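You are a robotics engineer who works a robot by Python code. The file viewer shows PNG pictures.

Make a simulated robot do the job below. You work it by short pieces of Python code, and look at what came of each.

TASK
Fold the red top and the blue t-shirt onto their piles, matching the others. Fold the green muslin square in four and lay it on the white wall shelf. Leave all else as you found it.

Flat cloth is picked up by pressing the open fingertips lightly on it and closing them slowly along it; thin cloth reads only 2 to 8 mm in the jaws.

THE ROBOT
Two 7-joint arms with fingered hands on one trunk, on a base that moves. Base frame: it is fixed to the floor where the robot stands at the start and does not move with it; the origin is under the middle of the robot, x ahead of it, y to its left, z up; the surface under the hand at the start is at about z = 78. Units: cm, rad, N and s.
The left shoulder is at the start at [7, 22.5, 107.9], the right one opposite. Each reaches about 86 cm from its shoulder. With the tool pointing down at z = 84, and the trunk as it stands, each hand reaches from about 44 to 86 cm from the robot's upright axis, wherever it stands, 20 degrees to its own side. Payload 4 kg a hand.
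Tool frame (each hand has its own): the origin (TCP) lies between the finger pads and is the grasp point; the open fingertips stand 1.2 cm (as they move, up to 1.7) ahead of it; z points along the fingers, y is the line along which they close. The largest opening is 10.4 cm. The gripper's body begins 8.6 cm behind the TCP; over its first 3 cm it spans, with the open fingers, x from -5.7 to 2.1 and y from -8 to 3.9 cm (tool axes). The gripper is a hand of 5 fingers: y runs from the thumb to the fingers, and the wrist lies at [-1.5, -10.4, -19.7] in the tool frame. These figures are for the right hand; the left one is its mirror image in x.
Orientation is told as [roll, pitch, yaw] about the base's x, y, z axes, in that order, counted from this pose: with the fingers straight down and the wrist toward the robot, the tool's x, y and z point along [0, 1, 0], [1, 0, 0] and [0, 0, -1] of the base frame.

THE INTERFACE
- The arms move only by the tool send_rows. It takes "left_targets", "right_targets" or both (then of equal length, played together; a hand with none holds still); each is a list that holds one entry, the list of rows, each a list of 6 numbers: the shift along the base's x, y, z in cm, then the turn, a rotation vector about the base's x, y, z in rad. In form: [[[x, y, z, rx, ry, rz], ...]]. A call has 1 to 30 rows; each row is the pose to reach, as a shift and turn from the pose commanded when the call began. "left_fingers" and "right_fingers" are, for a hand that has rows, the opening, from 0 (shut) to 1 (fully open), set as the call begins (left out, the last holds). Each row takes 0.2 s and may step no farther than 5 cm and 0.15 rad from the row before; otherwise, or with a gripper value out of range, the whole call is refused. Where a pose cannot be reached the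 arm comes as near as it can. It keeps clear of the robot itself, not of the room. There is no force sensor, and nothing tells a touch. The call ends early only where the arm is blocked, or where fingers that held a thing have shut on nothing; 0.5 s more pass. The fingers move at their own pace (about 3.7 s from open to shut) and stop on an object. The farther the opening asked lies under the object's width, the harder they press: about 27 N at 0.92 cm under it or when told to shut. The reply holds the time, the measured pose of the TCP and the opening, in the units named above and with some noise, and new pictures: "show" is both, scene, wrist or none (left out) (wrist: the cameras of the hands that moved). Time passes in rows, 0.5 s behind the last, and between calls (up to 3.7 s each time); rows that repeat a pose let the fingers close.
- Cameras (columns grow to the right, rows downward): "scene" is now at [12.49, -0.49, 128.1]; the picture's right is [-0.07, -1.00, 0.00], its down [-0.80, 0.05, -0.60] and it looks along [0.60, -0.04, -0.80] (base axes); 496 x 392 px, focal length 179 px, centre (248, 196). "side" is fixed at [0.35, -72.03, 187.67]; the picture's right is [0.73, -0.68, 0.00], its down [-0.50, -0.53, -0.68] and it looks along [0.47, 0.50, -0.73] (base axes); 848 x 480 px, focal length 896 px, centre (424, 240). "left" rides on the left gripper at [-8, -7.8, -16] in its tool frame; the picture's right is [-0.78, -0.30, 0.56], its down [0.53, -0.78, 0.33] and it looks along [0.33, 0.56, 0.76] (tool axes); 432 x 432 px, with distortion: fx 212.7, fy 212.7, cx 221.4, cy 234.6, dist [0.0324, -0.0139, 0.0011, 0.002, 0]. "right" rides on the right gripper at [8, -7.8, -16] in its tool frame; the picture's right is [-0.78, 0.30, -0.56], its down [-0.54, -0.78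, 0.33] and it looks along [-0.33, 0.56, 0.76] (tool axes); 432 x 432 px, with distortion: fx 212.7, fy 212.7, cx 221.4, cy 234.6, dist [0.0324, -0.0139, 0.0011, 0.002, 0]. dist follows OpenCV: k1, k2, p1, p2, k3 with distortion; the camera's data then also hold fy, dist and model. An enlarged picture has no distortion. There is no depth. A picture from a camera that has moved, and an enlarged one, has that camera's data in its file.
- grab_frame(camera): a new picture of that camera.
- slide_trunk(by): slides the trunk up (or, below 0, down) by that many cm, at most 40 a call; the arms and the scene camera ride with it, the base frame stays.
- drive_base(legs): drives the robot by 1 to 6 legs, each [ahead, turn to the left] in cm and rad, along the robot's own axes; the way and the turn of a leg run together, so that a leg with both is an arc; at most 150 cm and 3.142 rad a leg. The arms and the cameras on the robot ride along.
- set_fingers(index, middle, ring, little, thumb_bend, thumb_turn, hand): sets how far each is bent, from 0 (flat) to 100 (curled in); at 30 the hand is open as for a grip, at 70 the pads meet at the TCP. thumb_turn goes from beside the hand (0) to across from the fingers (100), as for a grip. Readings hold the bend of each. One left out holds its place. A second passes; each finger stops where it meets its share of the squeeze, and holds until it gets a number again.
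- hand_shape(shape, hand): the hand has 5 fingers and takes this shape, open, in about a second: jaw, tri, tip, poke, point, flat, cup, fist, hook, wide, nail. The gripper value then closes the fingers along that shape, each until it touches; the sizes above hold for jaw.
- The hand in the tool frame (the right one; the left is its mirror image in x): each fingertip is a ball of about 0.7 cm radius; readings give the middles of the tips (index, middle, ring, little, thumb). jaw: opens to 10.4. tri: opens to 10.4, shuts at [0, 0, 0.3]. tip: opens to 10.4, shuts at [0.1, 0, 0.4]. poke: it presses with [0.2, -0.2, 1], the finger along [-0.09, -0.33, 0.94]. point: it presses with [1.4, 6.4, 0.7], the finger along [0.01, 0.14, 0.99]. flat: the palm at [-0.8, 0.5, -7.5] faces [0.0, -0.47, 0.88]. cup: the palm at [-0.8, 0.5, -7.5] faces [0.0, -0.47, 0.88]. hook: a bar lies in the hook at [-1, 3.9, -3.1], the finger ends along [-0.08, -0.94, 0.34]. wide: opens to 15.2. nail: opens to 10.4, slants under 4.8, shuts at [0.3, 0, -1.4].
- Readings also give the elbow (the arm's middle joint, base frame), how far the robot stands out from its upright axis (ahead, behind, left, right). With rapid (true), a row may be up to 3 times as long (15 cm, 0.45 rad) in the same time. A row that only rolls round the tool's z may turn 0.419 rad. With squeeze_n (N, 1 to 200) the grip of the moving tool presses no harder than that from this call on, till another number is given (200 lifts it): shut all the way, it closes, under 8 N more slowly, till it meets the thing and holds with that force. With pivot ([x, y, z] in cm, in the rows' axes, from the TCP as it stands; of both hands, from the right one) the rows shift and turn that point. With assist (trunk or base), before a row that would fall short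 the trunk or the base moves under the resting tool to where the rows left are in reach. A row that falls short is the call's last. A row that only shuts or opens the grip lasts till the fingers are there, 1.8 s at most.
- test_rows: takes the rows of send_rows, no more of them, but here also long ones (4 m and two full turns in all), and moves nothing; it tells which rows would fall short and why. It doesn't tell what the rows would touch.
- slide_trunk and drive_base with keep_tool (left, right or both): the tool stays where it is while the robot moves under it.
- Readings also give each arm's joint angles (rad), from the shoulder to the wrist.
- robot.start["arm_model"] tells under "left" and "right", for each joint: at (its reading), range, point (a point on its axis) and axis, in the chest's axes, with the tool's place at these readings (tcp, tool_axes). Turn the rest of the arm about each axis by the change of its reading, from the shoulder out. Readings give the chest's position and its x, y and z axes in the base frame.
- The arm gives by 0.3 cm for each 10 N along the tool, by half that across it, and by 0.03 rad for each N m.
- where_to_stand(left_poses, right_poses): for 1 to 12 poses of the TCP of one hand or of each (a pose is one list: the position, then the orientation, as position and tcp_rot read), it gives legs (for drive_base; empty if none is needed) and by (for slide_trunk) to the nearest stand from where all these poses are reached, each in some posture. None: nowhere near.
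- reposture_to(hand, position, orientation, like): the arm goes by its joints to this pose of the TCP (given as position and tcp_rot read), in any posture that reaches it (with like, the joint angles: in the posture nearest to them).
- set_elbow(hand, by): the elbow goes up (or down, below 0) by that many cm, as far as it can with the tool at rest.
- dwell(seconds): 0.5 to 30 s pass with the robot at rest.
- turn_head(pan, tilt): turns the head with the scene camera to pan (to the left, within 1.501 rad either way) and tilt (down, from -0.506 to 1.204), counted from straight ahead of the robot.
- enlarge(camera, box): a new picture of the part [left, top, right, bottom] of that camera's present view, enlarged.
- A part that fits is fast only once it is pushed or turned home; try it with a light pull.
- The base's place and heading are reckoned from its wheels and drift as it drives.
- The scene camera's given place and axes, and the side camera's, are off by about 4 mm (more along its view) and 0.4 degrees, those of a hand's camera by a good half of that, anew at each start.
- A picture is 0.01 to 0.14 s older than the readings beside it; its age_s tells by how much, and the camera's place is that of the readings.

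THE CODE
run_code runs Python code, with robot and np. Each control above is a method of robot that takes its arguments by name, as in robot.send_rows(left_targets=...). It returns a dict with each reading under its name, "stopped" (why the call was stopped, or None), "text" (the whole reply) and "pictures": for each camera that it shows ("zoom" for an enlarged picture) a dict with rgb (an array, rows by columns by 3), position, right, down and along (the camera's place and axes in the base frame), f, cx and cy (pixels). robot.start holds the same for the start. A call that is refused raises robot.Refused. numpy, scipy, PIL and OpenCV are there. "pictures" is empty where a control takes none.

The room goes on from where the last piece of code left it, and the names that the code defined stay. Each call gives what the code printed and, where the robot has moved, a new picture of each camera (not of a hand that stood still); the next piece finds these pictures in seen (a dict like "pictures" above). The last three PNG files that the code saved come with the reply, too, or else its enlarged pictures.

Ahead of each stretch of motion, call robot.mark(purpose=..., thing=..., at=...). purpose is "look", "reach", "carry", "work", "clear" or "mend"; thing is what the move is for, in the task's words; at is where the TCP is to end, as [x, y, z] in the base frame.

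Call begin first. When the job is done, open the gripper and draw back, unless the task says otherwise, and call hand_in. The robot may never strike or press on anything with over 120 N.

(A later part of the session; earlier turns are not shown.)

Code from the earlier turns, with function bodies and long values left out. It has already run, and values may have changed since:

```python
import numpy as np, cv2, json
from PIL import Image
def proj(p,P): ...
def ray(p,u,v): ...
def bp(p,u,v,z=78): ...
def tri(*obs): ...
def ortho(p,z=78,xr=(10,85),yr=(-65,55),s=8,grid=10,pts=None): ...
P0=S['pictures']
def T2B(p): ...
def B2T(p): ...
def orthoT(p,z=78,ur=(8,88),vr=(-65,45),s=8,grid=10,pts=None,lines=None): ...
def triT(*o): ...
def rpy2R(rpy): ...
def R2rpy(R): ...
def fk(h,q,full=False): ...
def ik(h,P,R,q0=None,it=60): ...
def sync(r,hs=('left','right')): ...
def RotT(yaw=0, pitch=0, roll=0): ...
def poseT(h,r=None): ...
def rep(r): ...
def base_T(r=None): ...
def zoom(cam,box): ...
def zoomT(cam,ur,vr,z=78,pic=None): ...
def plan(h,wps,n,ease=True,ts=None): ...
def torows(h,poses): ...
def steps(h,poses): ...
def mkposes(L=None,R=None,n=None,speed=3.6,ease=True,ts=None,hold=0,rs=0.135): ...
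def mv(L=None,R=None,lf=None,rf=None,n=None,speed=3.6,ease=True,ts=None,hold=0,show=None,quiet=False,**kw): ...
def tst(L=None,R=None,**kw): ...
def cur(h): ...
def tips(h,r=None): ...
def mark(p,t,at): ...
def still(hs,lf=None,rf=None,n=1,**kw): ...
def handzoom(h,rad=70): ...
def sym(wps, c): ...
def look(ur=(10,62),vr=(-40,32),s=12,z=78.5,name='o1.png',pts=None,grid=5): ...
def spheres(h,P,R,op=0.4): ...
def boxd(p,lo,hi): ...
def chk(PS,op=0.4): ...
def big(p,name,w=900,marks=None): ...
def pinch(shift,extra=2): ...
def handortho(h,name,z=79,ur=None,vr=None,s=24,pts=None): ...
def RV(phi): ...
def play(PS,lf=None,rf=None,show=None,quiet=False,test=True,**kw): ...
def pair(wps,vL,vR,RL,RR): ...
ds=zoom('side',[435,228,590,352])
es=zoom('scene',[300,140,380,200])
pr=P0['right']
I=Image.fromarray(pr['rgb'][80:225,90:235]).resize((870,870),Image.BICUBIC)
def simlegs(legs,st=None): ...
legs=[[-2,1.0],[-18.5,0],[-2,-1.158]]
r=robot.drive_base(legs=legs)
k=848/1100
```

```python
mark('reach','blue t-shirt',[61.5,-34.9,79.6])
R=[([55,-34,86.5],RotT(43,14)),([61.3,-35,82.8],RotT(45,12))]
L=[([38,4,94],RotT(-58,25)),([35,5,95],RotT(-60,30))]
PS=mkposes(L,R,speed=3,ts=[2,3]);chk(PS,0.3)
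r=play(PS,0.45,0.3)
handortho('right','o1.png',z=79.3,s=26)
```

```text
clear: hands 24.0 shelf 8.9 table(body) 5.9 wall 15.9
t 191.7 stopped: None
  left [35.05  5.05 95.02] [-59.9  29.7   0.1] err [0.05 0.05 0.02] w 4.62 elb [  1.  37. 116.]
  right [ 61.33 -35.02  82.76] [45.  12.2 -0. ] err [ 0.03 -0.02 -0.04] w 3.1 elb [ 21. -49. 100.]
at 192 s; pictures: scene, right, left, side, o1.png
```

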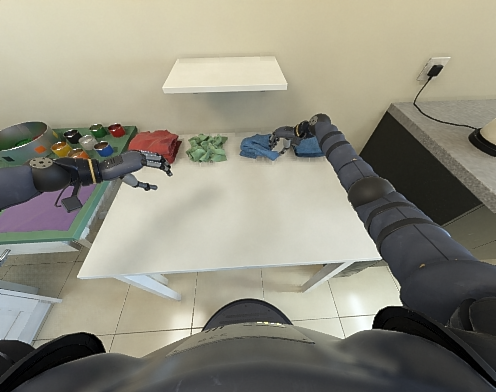

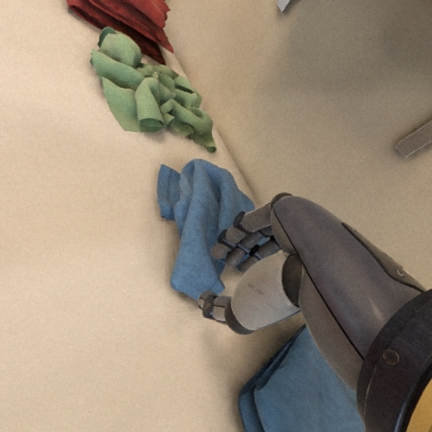

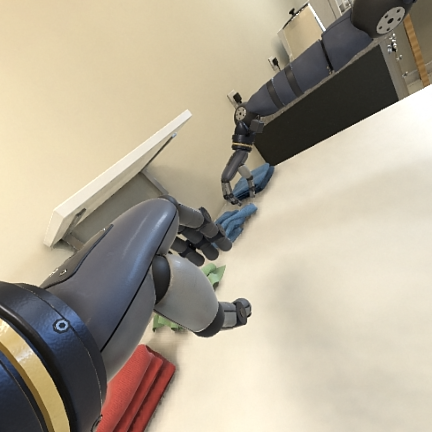

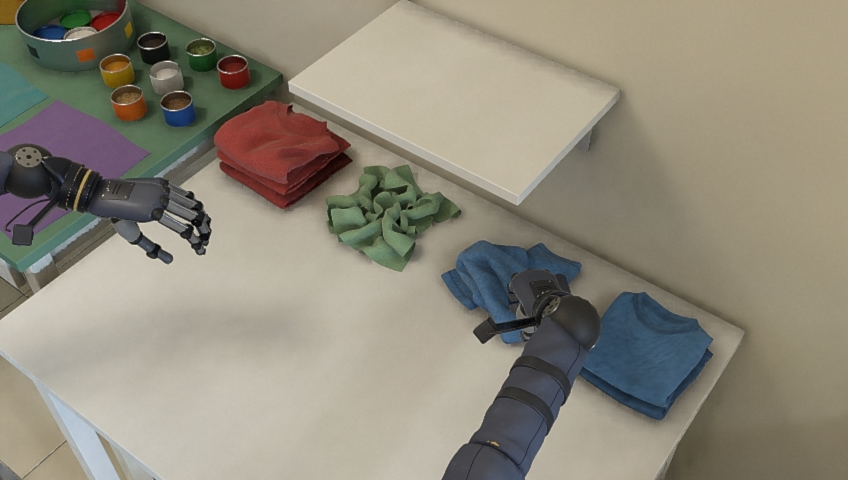

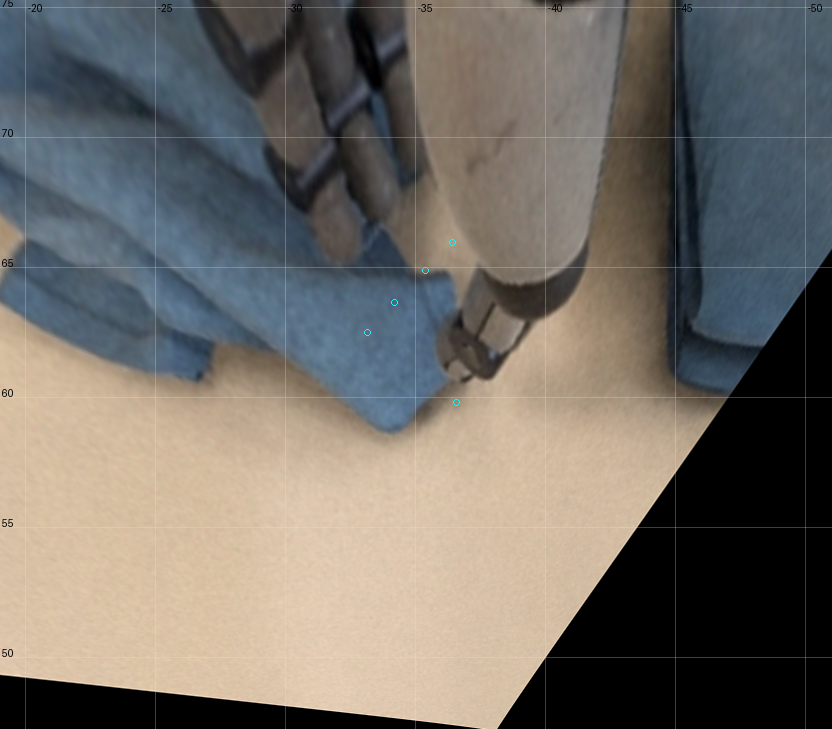

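```python
r=mv(None,[([61.4,-35.2,79.3],RotT(45,8))],n=3,quiet=True)
r=pinch({'right':[0.5,0.5,-0.2]})
mark('work','blue t-shirt',[40,-28,112])
R=[([58,-34,84],RotT(45,12)),([48,-32,93],RotT(48,20)),([42,-30,103],RotT(52,30)),([40,-28,113],RotT(55,40))]
PS=mkposes(None,R,speed=3);chk(PS,0)
r=play(PS)
```

```text
t 194.8 stopped: None
  left [34.89  5.08 95.03] [-59.9  29.8   0.2] err [-0.11  0.08  0.03] w 4.62 elb [  1.  37. 116.]
  right [ 61.91 -34.7   79.47] [45.   8.1 -0. ] err [0.01 0.   0.37] w 0.0 elb [ 23. -45. 102.]
clear: hands 31.7 shelf 7.9 table(body) 3.5 wall 16.4
t 198.5 stopped: None
  left [34.99  5.04 94.99] [-59.9  29.7   0.1] err [-0.01  0.04 -0.01] w 4.62 elb [  1.  37. 116.]
  right [ 40.   -28.02 113.04] [54.8 40.1  0.1] err [-0.   -0.02  0.04] w 0.0 elb [ 14. -61.  99.]
at 199 s; pictures: scene, right, side
```

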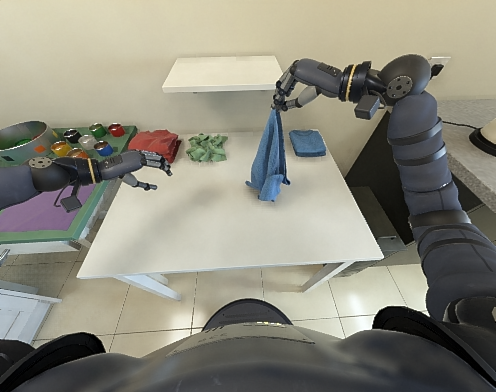

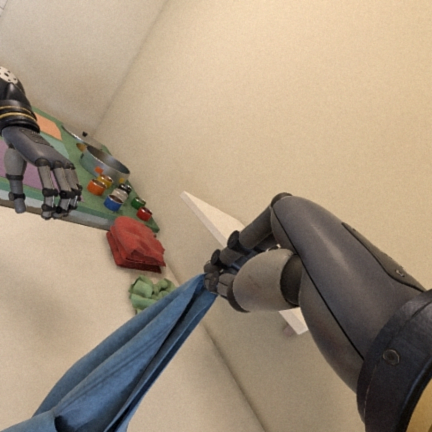

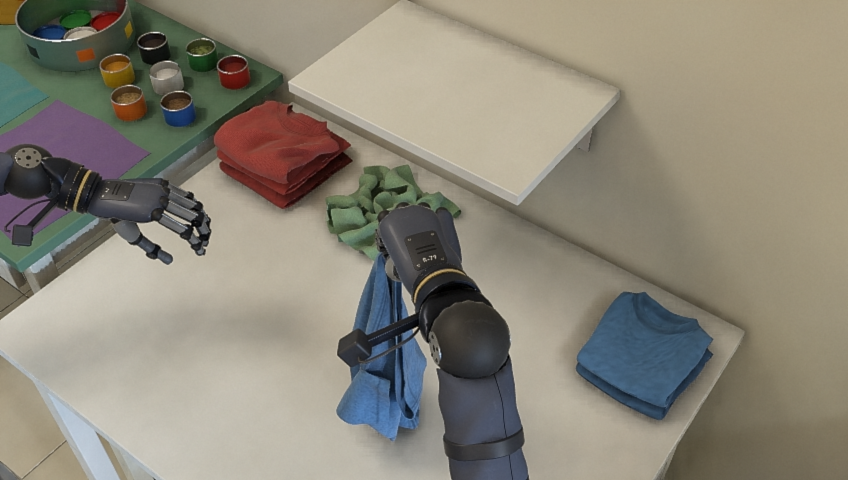

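```python
es=zoom('scene',[215,95,325,210]);big(es,'o1.png',1100)
ds=zoom('side',[290,240,480,460]);big(ds,'o2.png',1300)
ls=robot.grab_frame(camera='left')['pictures']['left']
c_=proj(ls,T2B([40,-28,96]));print(c_)
ls=zoom('left',[max(0,c_[0]-100),max(0,c_[1]-100),c_[0]+100,c_[1]+100]);big(ls,'o3.png',864)
```

```text
[271.95458458 133.96445881]
at 201 s; pictures: o1.png, o2.png, o3.png
```

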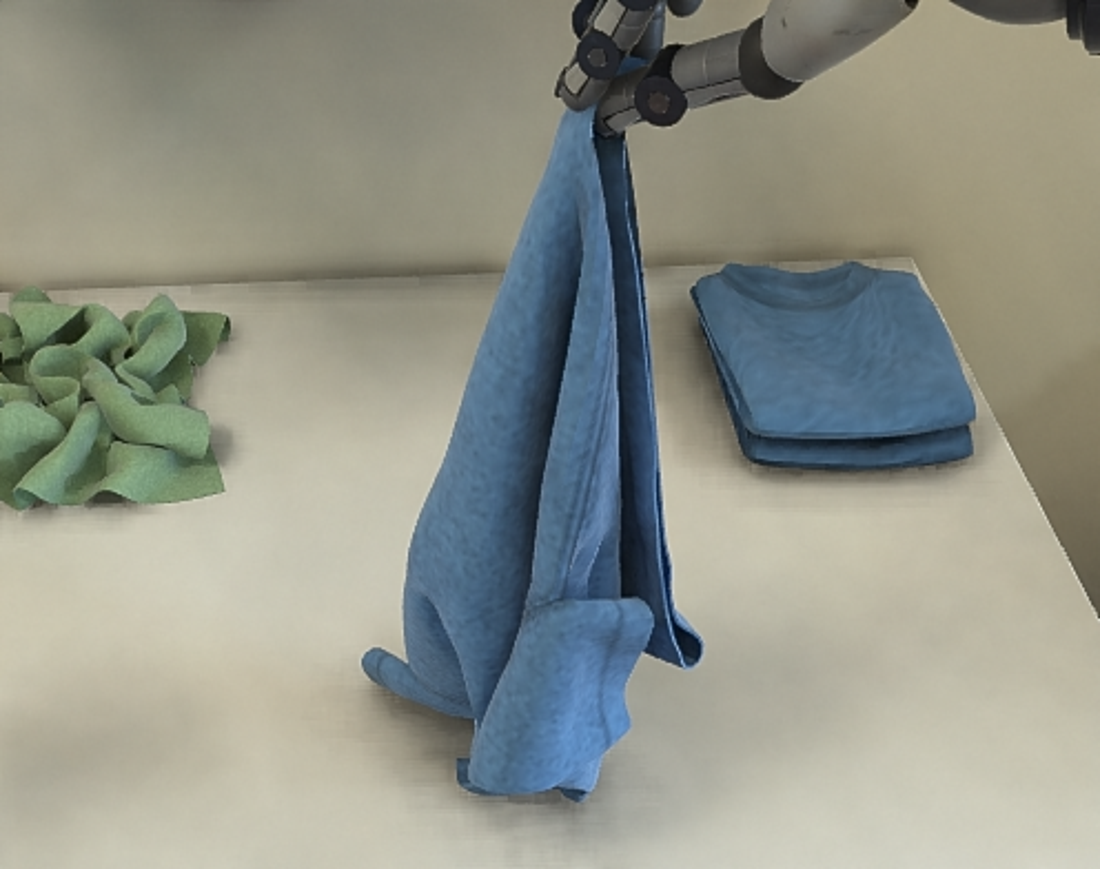

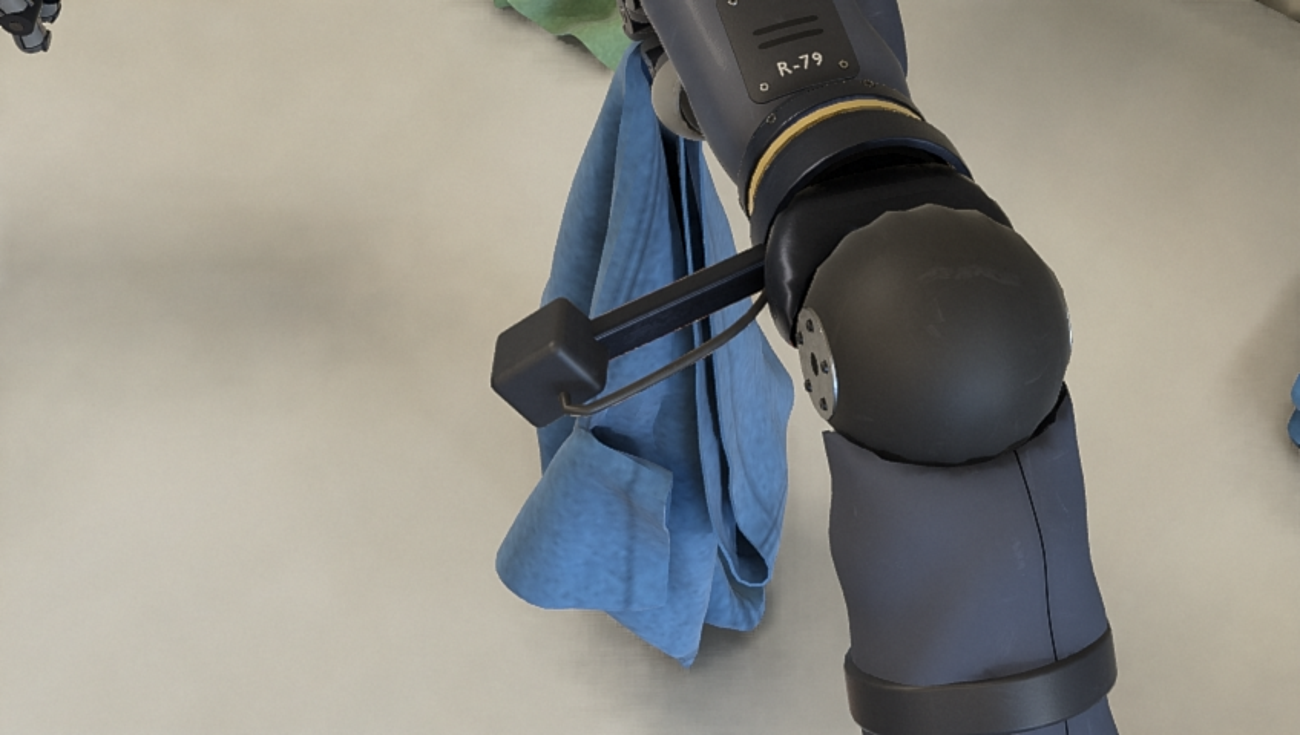

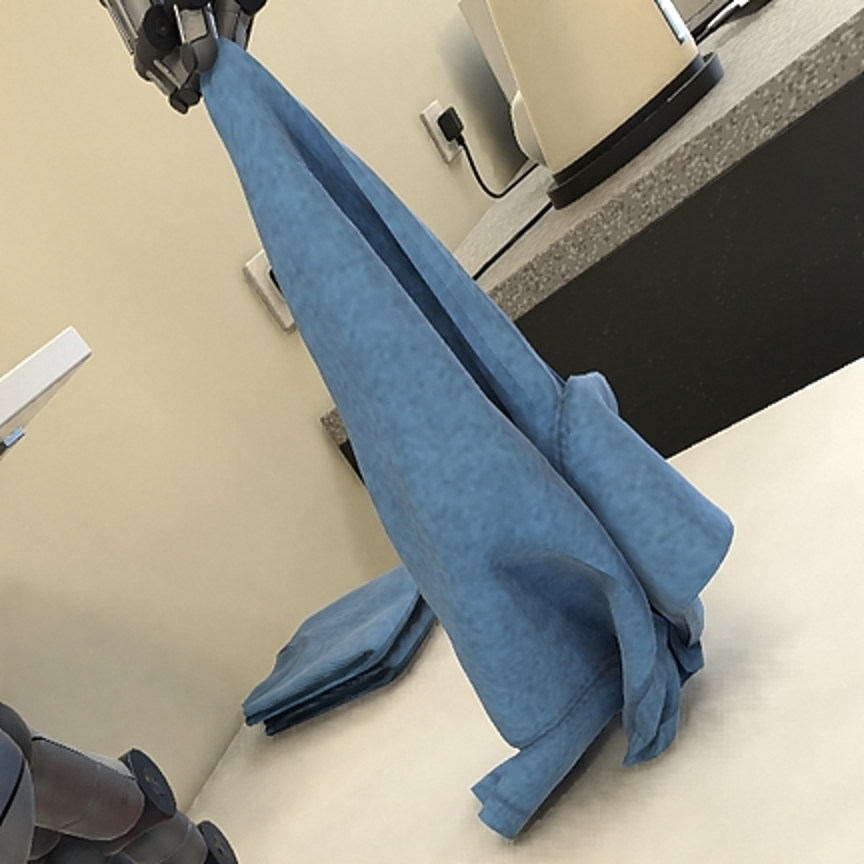

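```python
print('B',triT((es,690*496/1100,665*496/1100),(ds,762*848/1300,586*848/1300)))
print('tip',triT((es,581*496/1100,800*496/1100),(ds,690*848/1300,668*848/1300)))
print('near sleeve top',triT((es,640*496/1100,600*496/1100),(ds,670*848/1300,475*848/1300)))
l2=zoom('left',[275,150,350,235]);big(l2,'o1.png',864)
e2=zoom('scene',[250,160,300,205]);big(e2,'o2.png',900)
d2=zoom('side',[350,375,440,450]);big(d2,'o3.png',900)
```

```text
B (array([ 36.19, -33.86,  89.42]), [0.22, 0.22])
tip (array([ 36.1 , -30.18,  79.75]), [0.24, 0.24])
near sleeve top (array([ 35.03, -30.53,  95.06]), [0.33, 0.33])
at 201 s; pictures: o1.png, o2.png, o3.png
```

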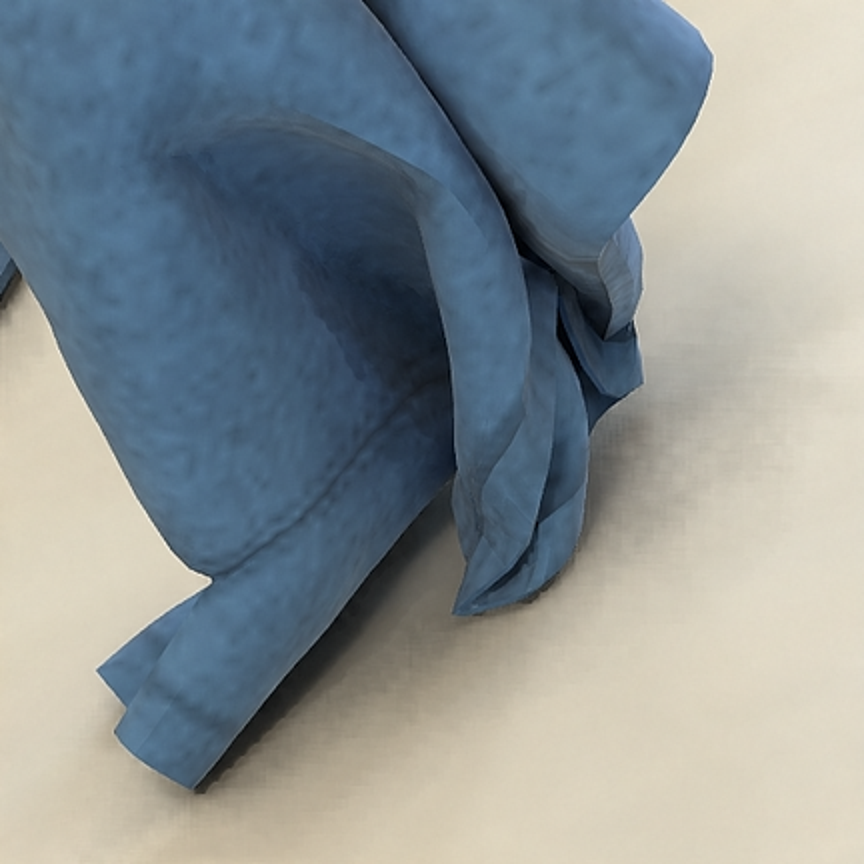

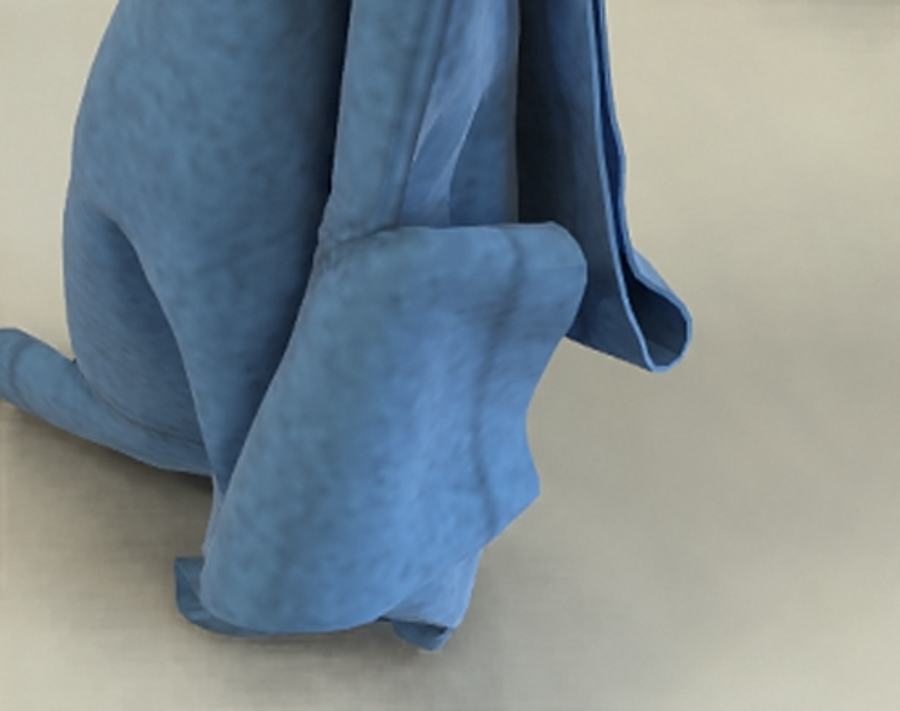

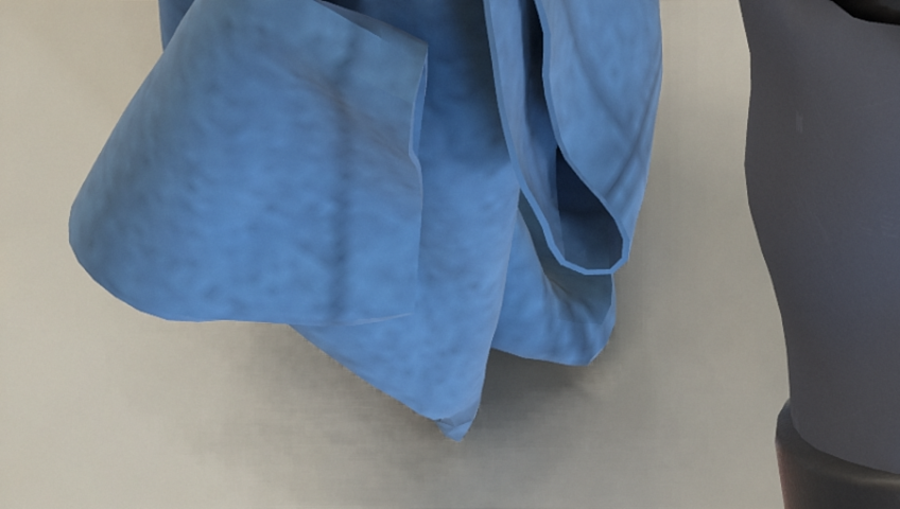

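```python
R=[([43,-30,118.5],RotT(55,42)),([48,-33,121],RotT(55,42))]
PS=mkposes(None,R,speed=2.2);chk(PS,0)
r=play(PS)
ls=robot.grab_frame(camera='left')['pictures']['left']
c_=proj(ls,T2B([48,-33,90]));print(c_)
ls=zoom('left',[max(0,c_[0]-50),max(0,c_[1]-50),c_[0]+50,c_[1]+50]);big(ls,'o3.png',864)
es=zoom('scene',[235,105,315,190]);big(es,'o1.png',1000)
ds=zoom('side',[370,300,520,450]);big(ds,'o2.png',1200)
```

```text
clear: hands 32.6 shelf 11.6 table(body) 35.3 wall 31.0
t 202.7 stopped: None
  left [35.01  5.04 94.98] [-59.9  29.7   0.1] err [ 0.01  0.04 -0.02] w 4.62 elb [  1.  37. 116.]
  right [ 48.02 -32.98 120.98] [55.  41.7  0.1] err [ 0.02  0.02 -0.02] w 0.0 elb [ 19. -58. 105.]
[263.45921089 164.04052263]
at 203 s; pictures: scene, right, side, o3.png, o1.png, o2.png
```

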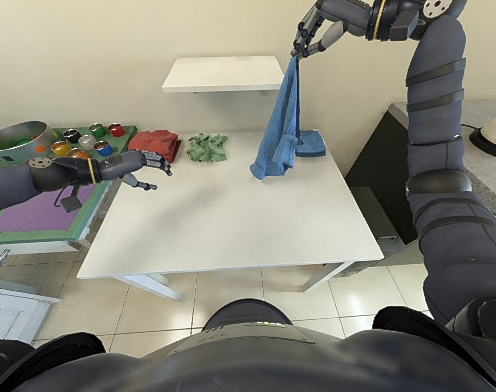

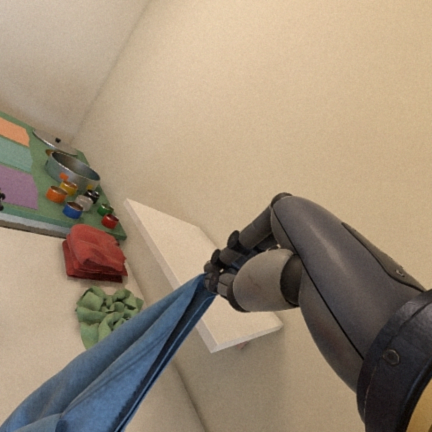

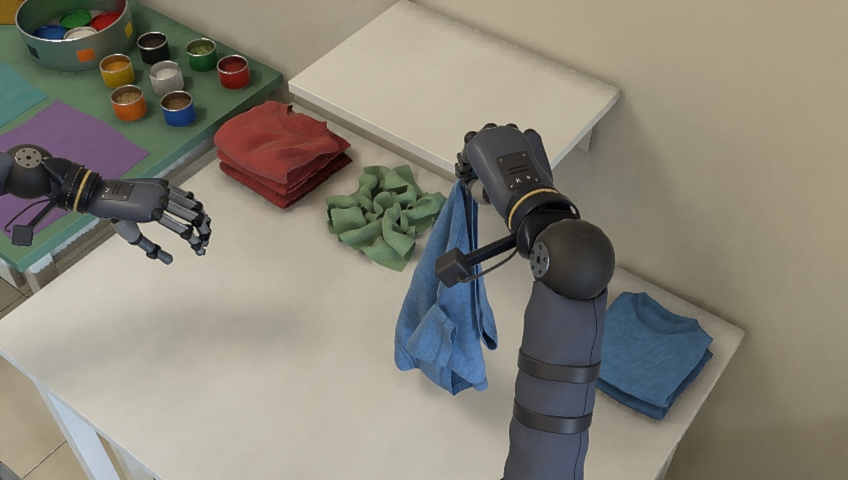

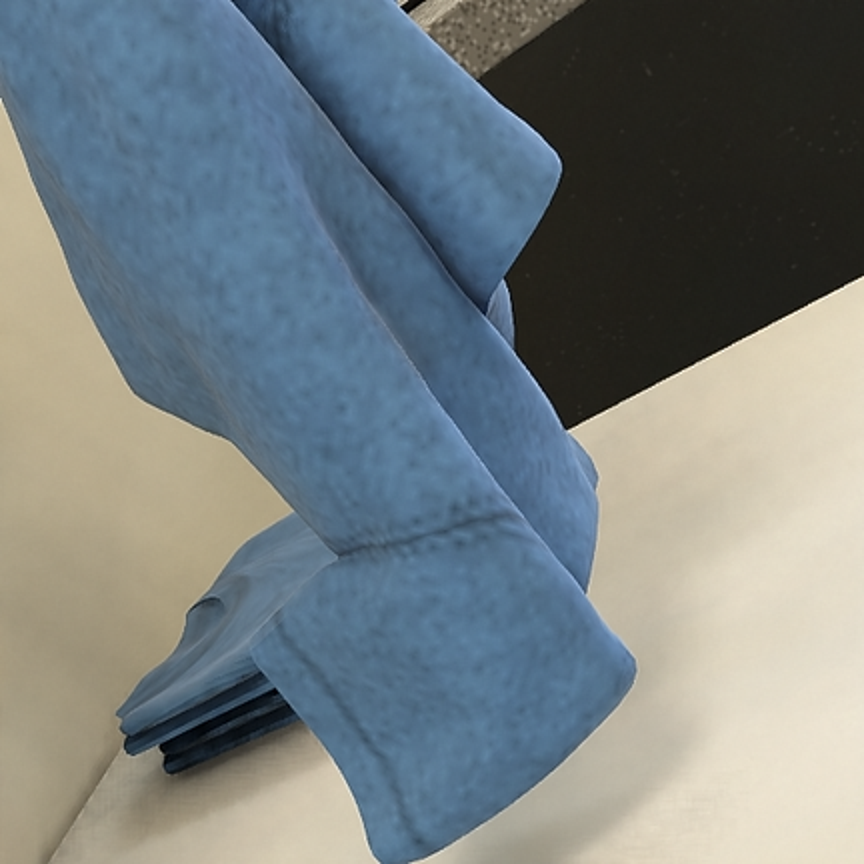

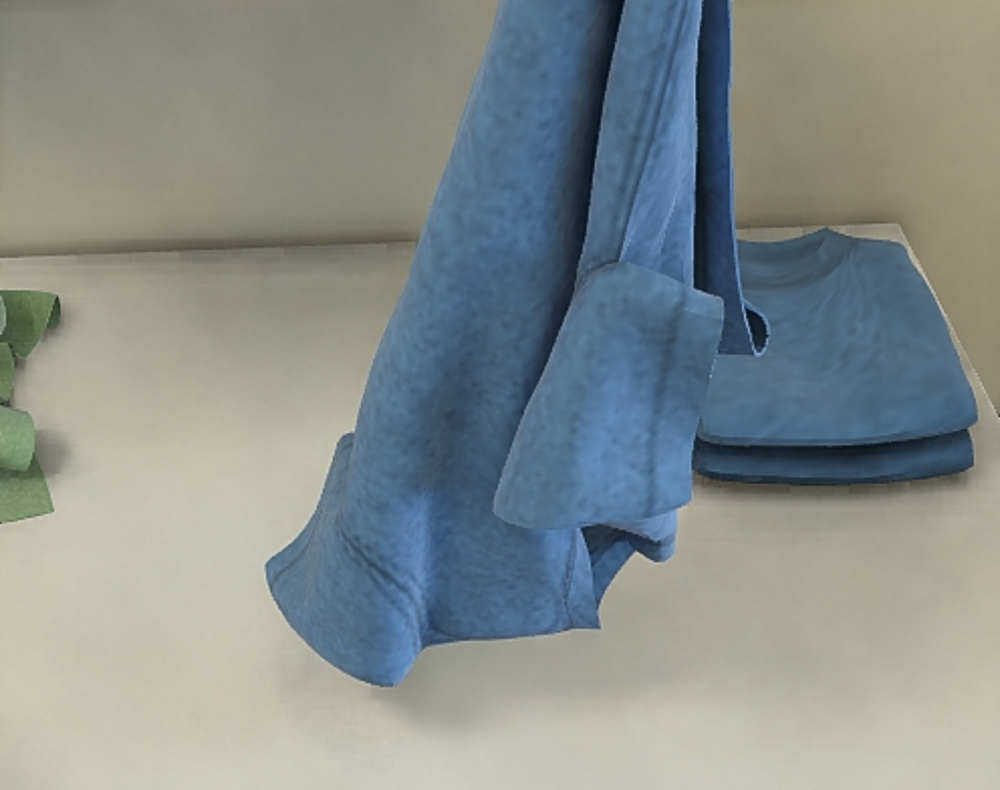

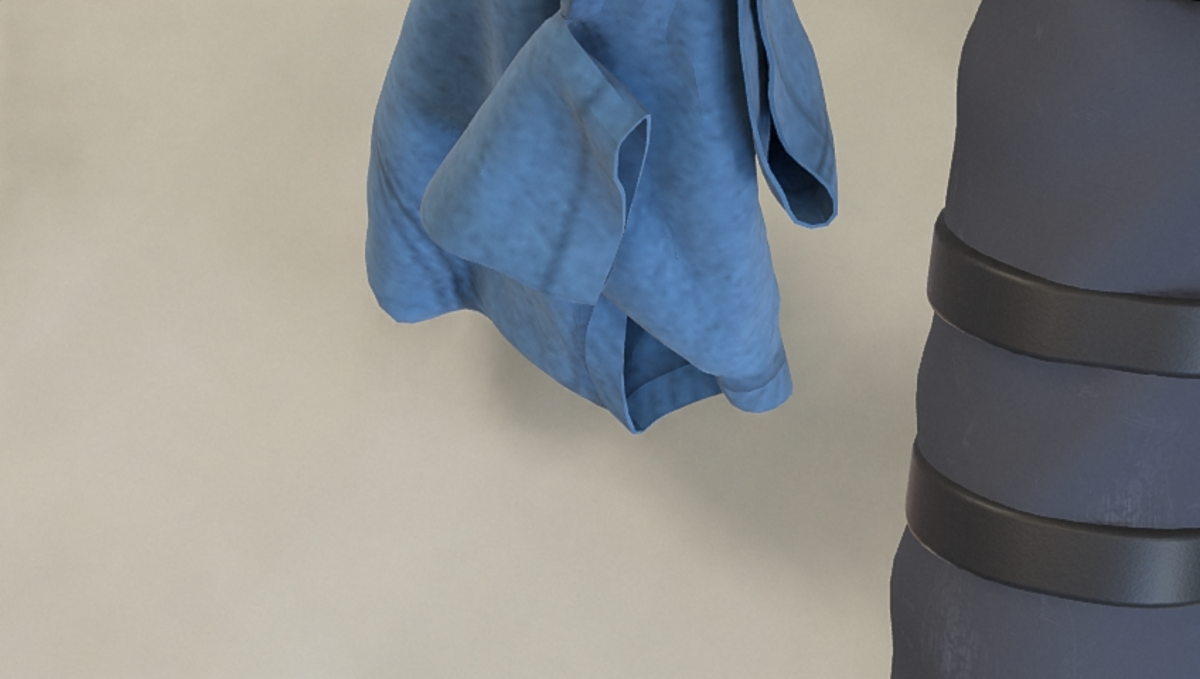

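```python
R=[([49,-33,121],RotT(28,40)),([42,-27,108],RotT(28,30)),([32,-16.5,93],RotT(30,15)),([23,-6,81],RotT(35,3))]
L=[([34,8,95],),([30,13,93],RotT(-55,20)),([25,17,91],RotT(-50,10)),([21,17,90],RotT(-45,5))]
ts=[1.3,2.6,4.2,6]
PS=mkposes(L,R,speed=3.2,ts=ts);chk(PS,0.4)
r=play(PS,0.3,None)
zz=look(ur=(10,62),vr=(-55,15),s=13)
```

```text
clear: hands 16.0 shelf 9.1 table(body) 4.7 wall 30.0
t 214.8 stopped: None
  left [21.04 16.97 90.  ] [-45.2   5.2  -0.1] err [ 0.04 -0.03  0.  ] w 3.22 elb [-16.  37. 110.]
  right [23.03 -6.07 80.99] [34.8  3.1 -0.2] err [ 0.03 -0.07 -0.01] w 0.0 elb [ 13. -42.  88.]
at 215 s; pictures: scene, right, left, side, o1.png
```

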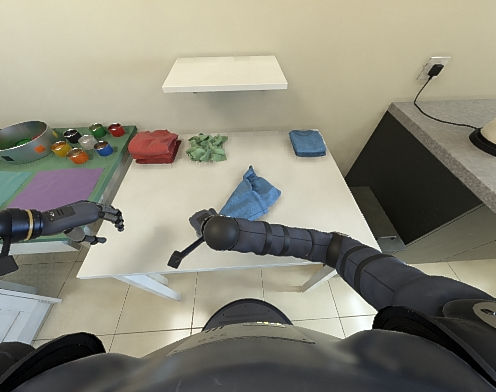

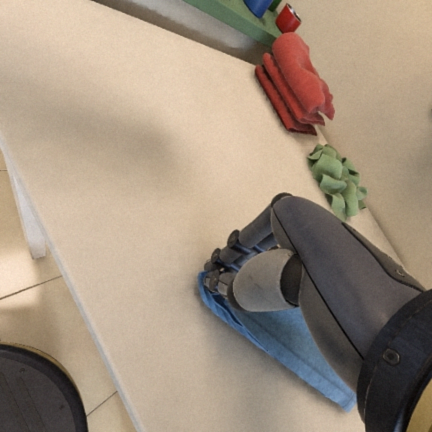

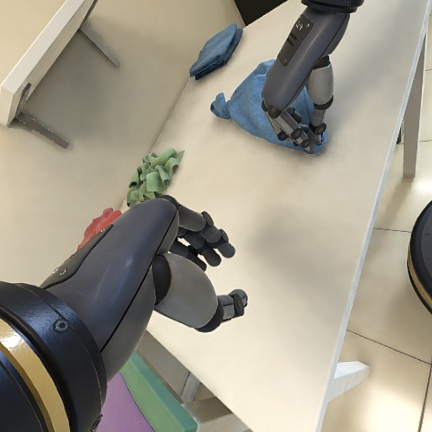

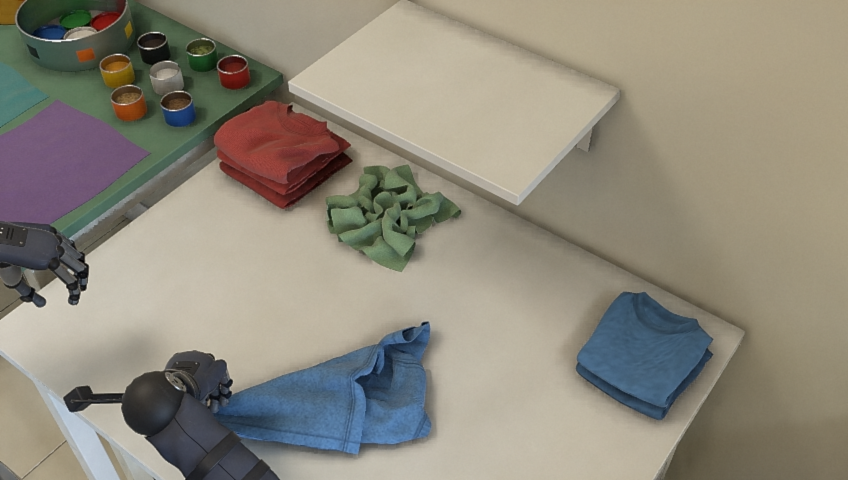

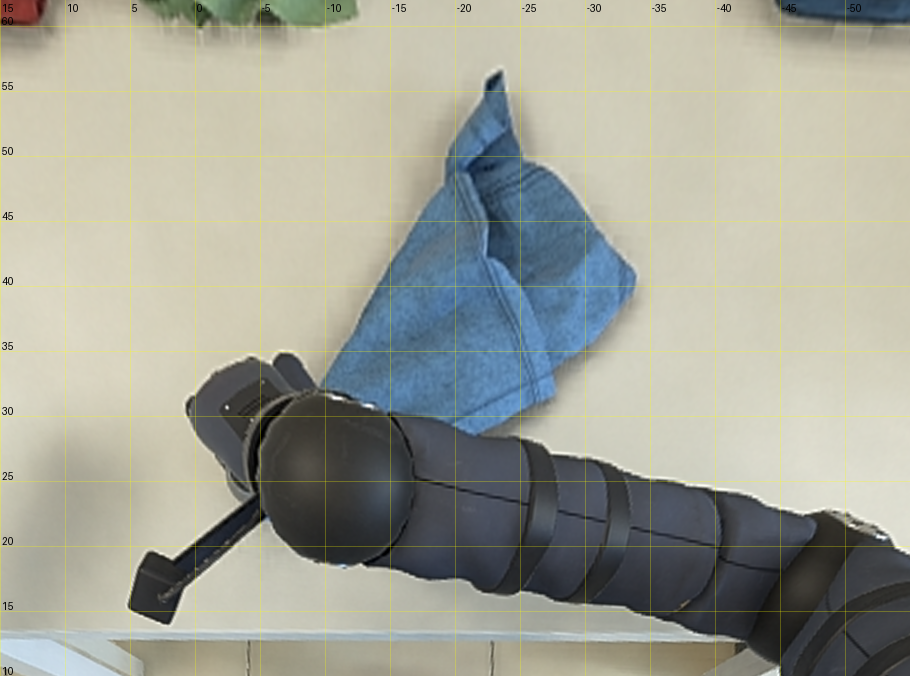

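```python
mark('clear','blue t-shirt',[24,-8,91])
r=mv(None,[([23,-6,80.5],)],rf=0.3,n=6,quiet=True)
r=robot.slide_trunk(by=9);sync(r);rep(r)
mark('reach','blue t-shirt',[31,-26,80])
R=[([27,-22,89],RotT(45,5)),([28,-31,88],RotT(50,8))];L=[([21,10,94],RotT(-48,8)),([20,2,88],RotT(-50,8))]
PS=mkposes(L,R,speed=3.4,ts=[1,1.7]);chk(PS,0.3)
r=play(PS)
zz=look(ur=(10,62),vr=(-45,10),s=15)
ds=zoom('side',[190,305,450,475]);big(ds,'o2.png',1200)
```

```text
t 218.6 stopped: None
  left [21.   17.05 98.9 ] [-45.2   5.2  -0.1] err [-0. -0.  0.] w 3.22 elb [-16.  37. 120.]
  right [23.08 -6.   89.41] [34.8  3.1 -0.1] err [ 0. -0.  0.] w 3.22 elb [ 13. -43.  97.]
clear: hands 17.3 shelf 26.5 table(body) 11.4 wall 49.0
t 223.8 stopped: None
  left [20.02  1.87 88.11] [-49.8   7.5   0.2] err [ 0.02 -0.13  0.11] w 3.22 elb [ 12.  30. 132.]
  right [ 28.01 -31.08  88.14] [50.1  7.6  0.2] err [ 0.01 -0.08  0.14] w 3.22 elb [  4. -68. 109.]
at 224 s; pictures: scene, right, left, side, o1.png, o2.png
```

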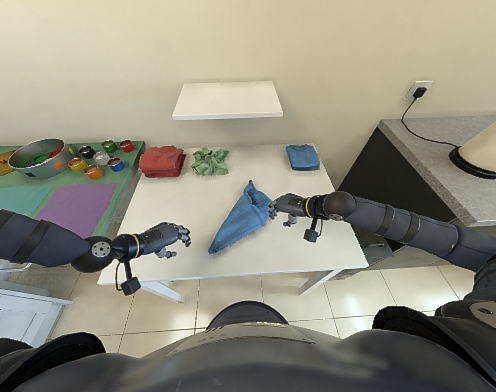

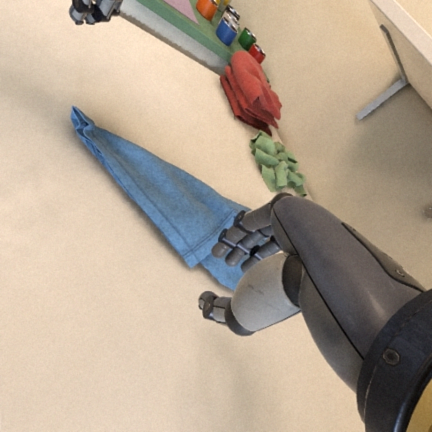

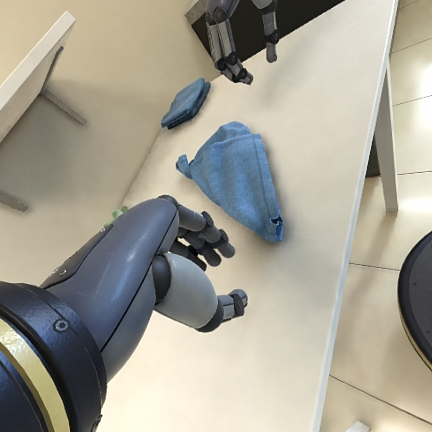

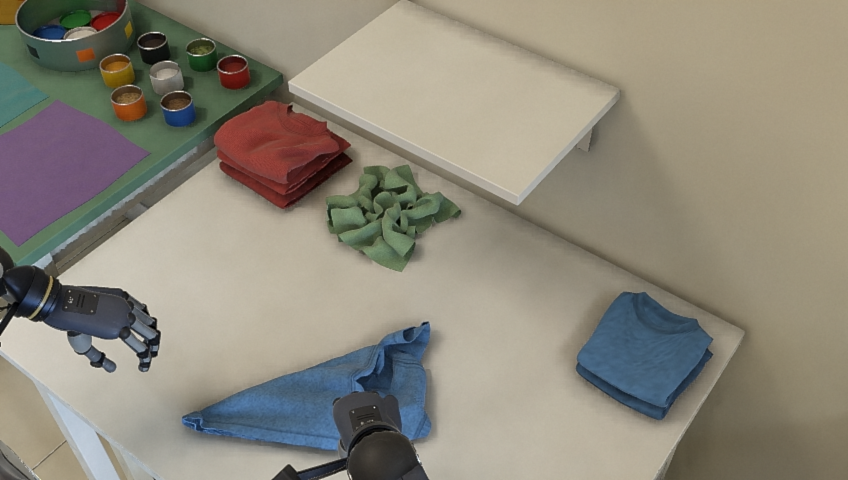

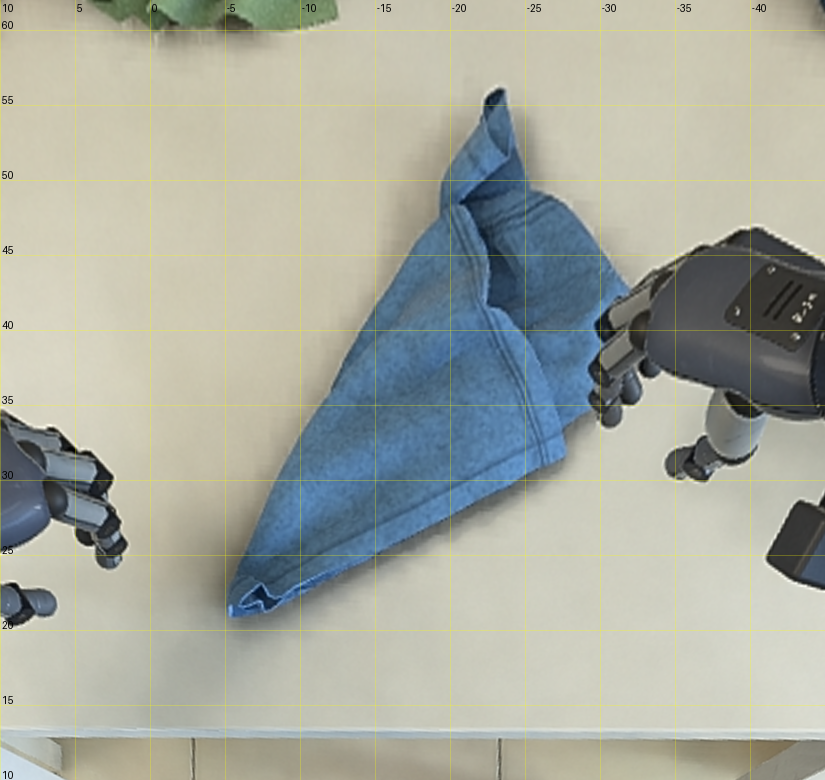

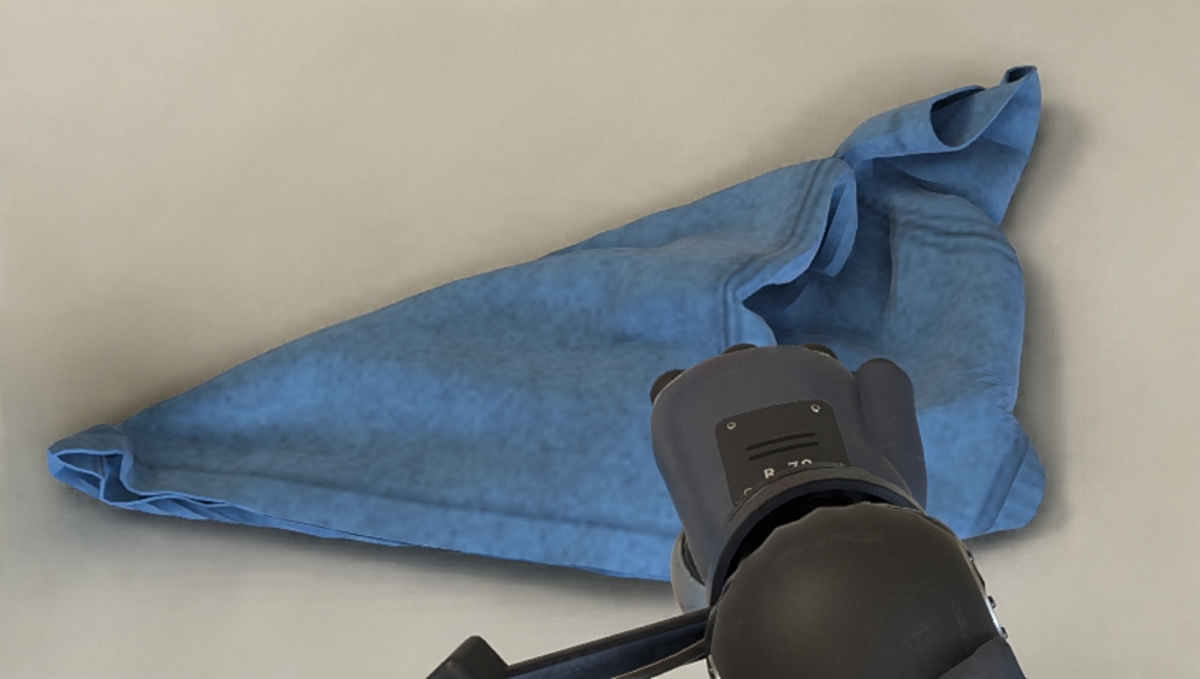

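```python
rz=zoom('right',[140,200,260,310]);big(rz,'o1.png',864)
es=zoom('scene',[240,195,280,235]);big(es,'o2.png',992)
lz=zoom('left',[215,110,305,250]);big(lz,'o3.png',864)
```

```text
at 224 s; pictures: o1.png, o2.png, o3.png
```

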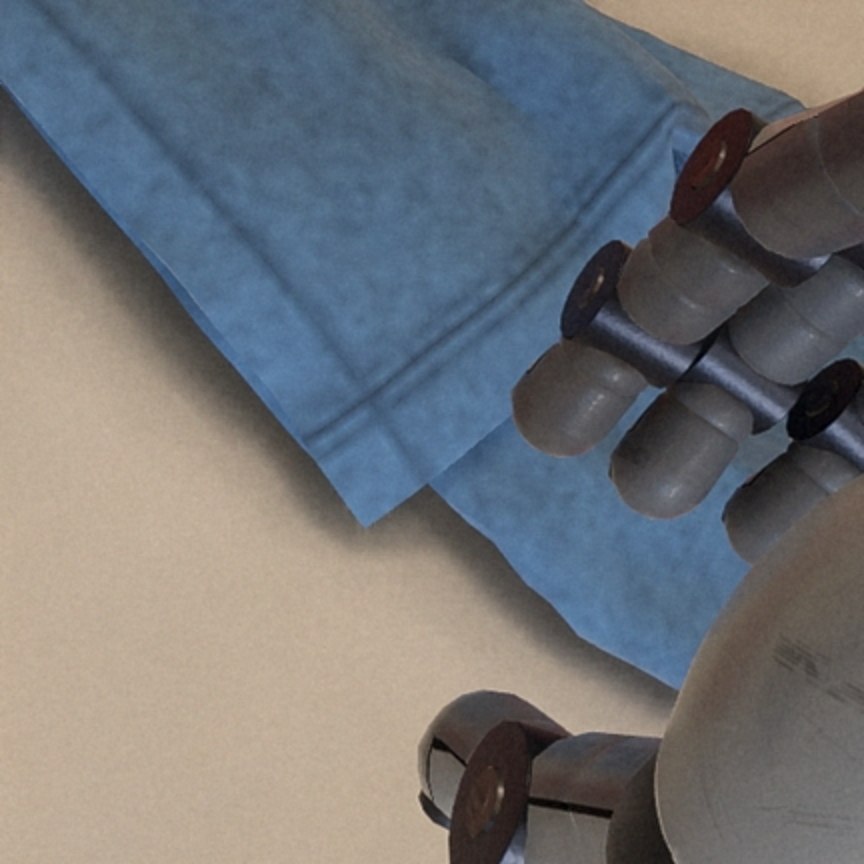

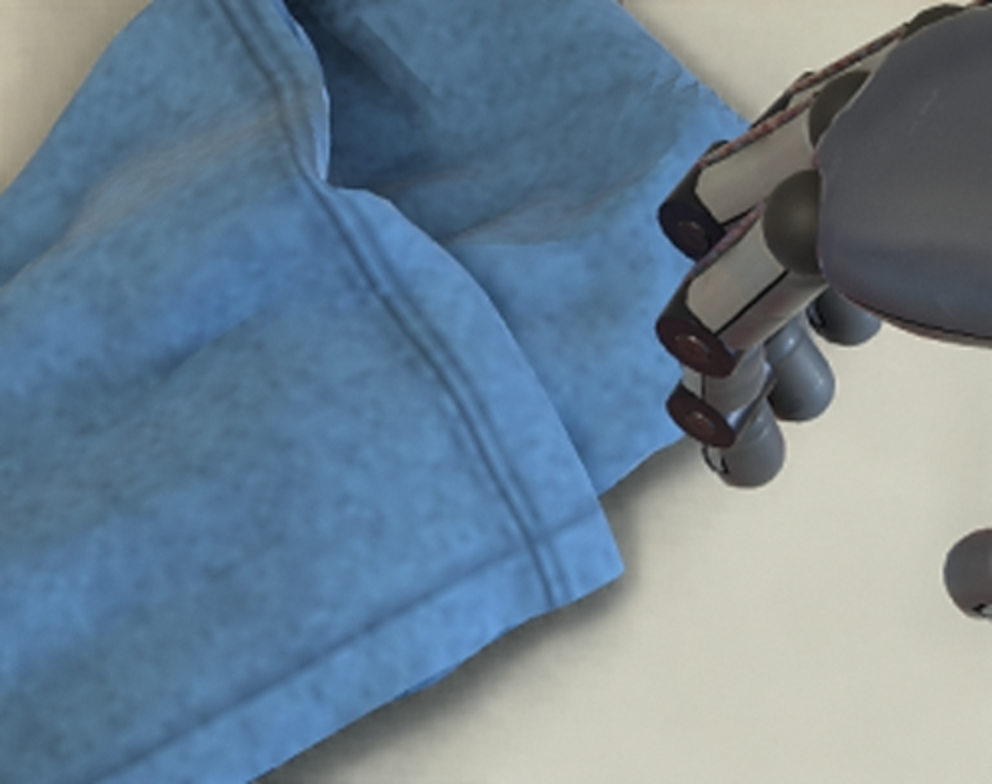

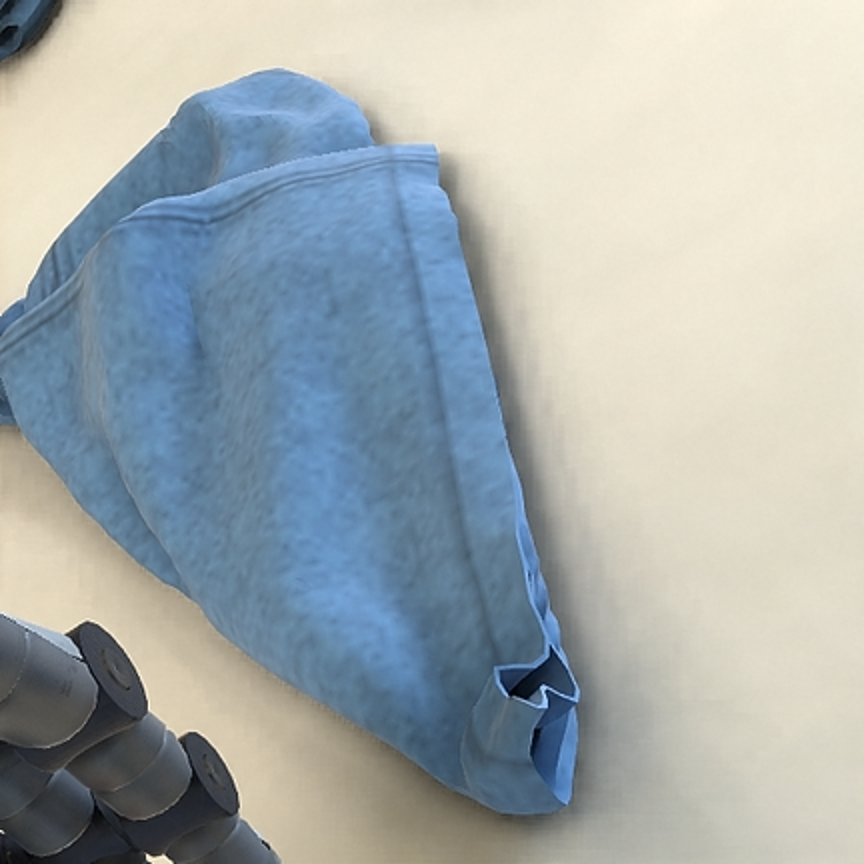

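```python
print('B',triT((rz,366/2,527/2),(es,623/2,574/2),(lz,437/2,146/2)))
print('B seam',triT((rz,306/2,443/2),(es,556/2,604/2)))
print('cross',triT((rz,372/2,402/2),(es,535/2,547/2)))
print('under edge hit',triT((rz,430/2,486/2),(es,600/2,496/2)))
kk=848/1200
print('A tip',triT((lz,567/2,805/2),(ds,50*kk,470*kk)))
print('A up',triT((lz,497/2,667/2),(ds,130*kk,452*kk)))
print('A low',triT((lz,578/2,695/2),(ds,100*kk,500*kk)))
orthoT(rz,z=79.5,ur=(26,40),vr=(-34,-18),s=40,grid=1).save('o1.png')
orthoT(lz,z=80,ur=(16,30),vr=(-16,0),s=40,grid=1).save('o2.png')
```

```text
B (array([ 31.57, -27.82,  78.55]), [0.29, 0.15, 0.35])
B seam (array([ 30.78, -26.17,  79.1 ]), [0.03, 0.03])
cross (array([ 31.72, -25.82,  80.01]), [0.13, 0.13])
under edge hit (array([ 33.23, -27.39,  79.05]), [0.04, 0.04])
A tip (array([20.13, -5.13, 80.33]), [0.34, 0.34])
A up (array([21.87, -7.57, 81.55]), [0.37, 0.37])
A low (array([20.35, -7.49, 80.56]), [0.27, 0.27])
at 224 s; pictures: o1.png, o2.png
```

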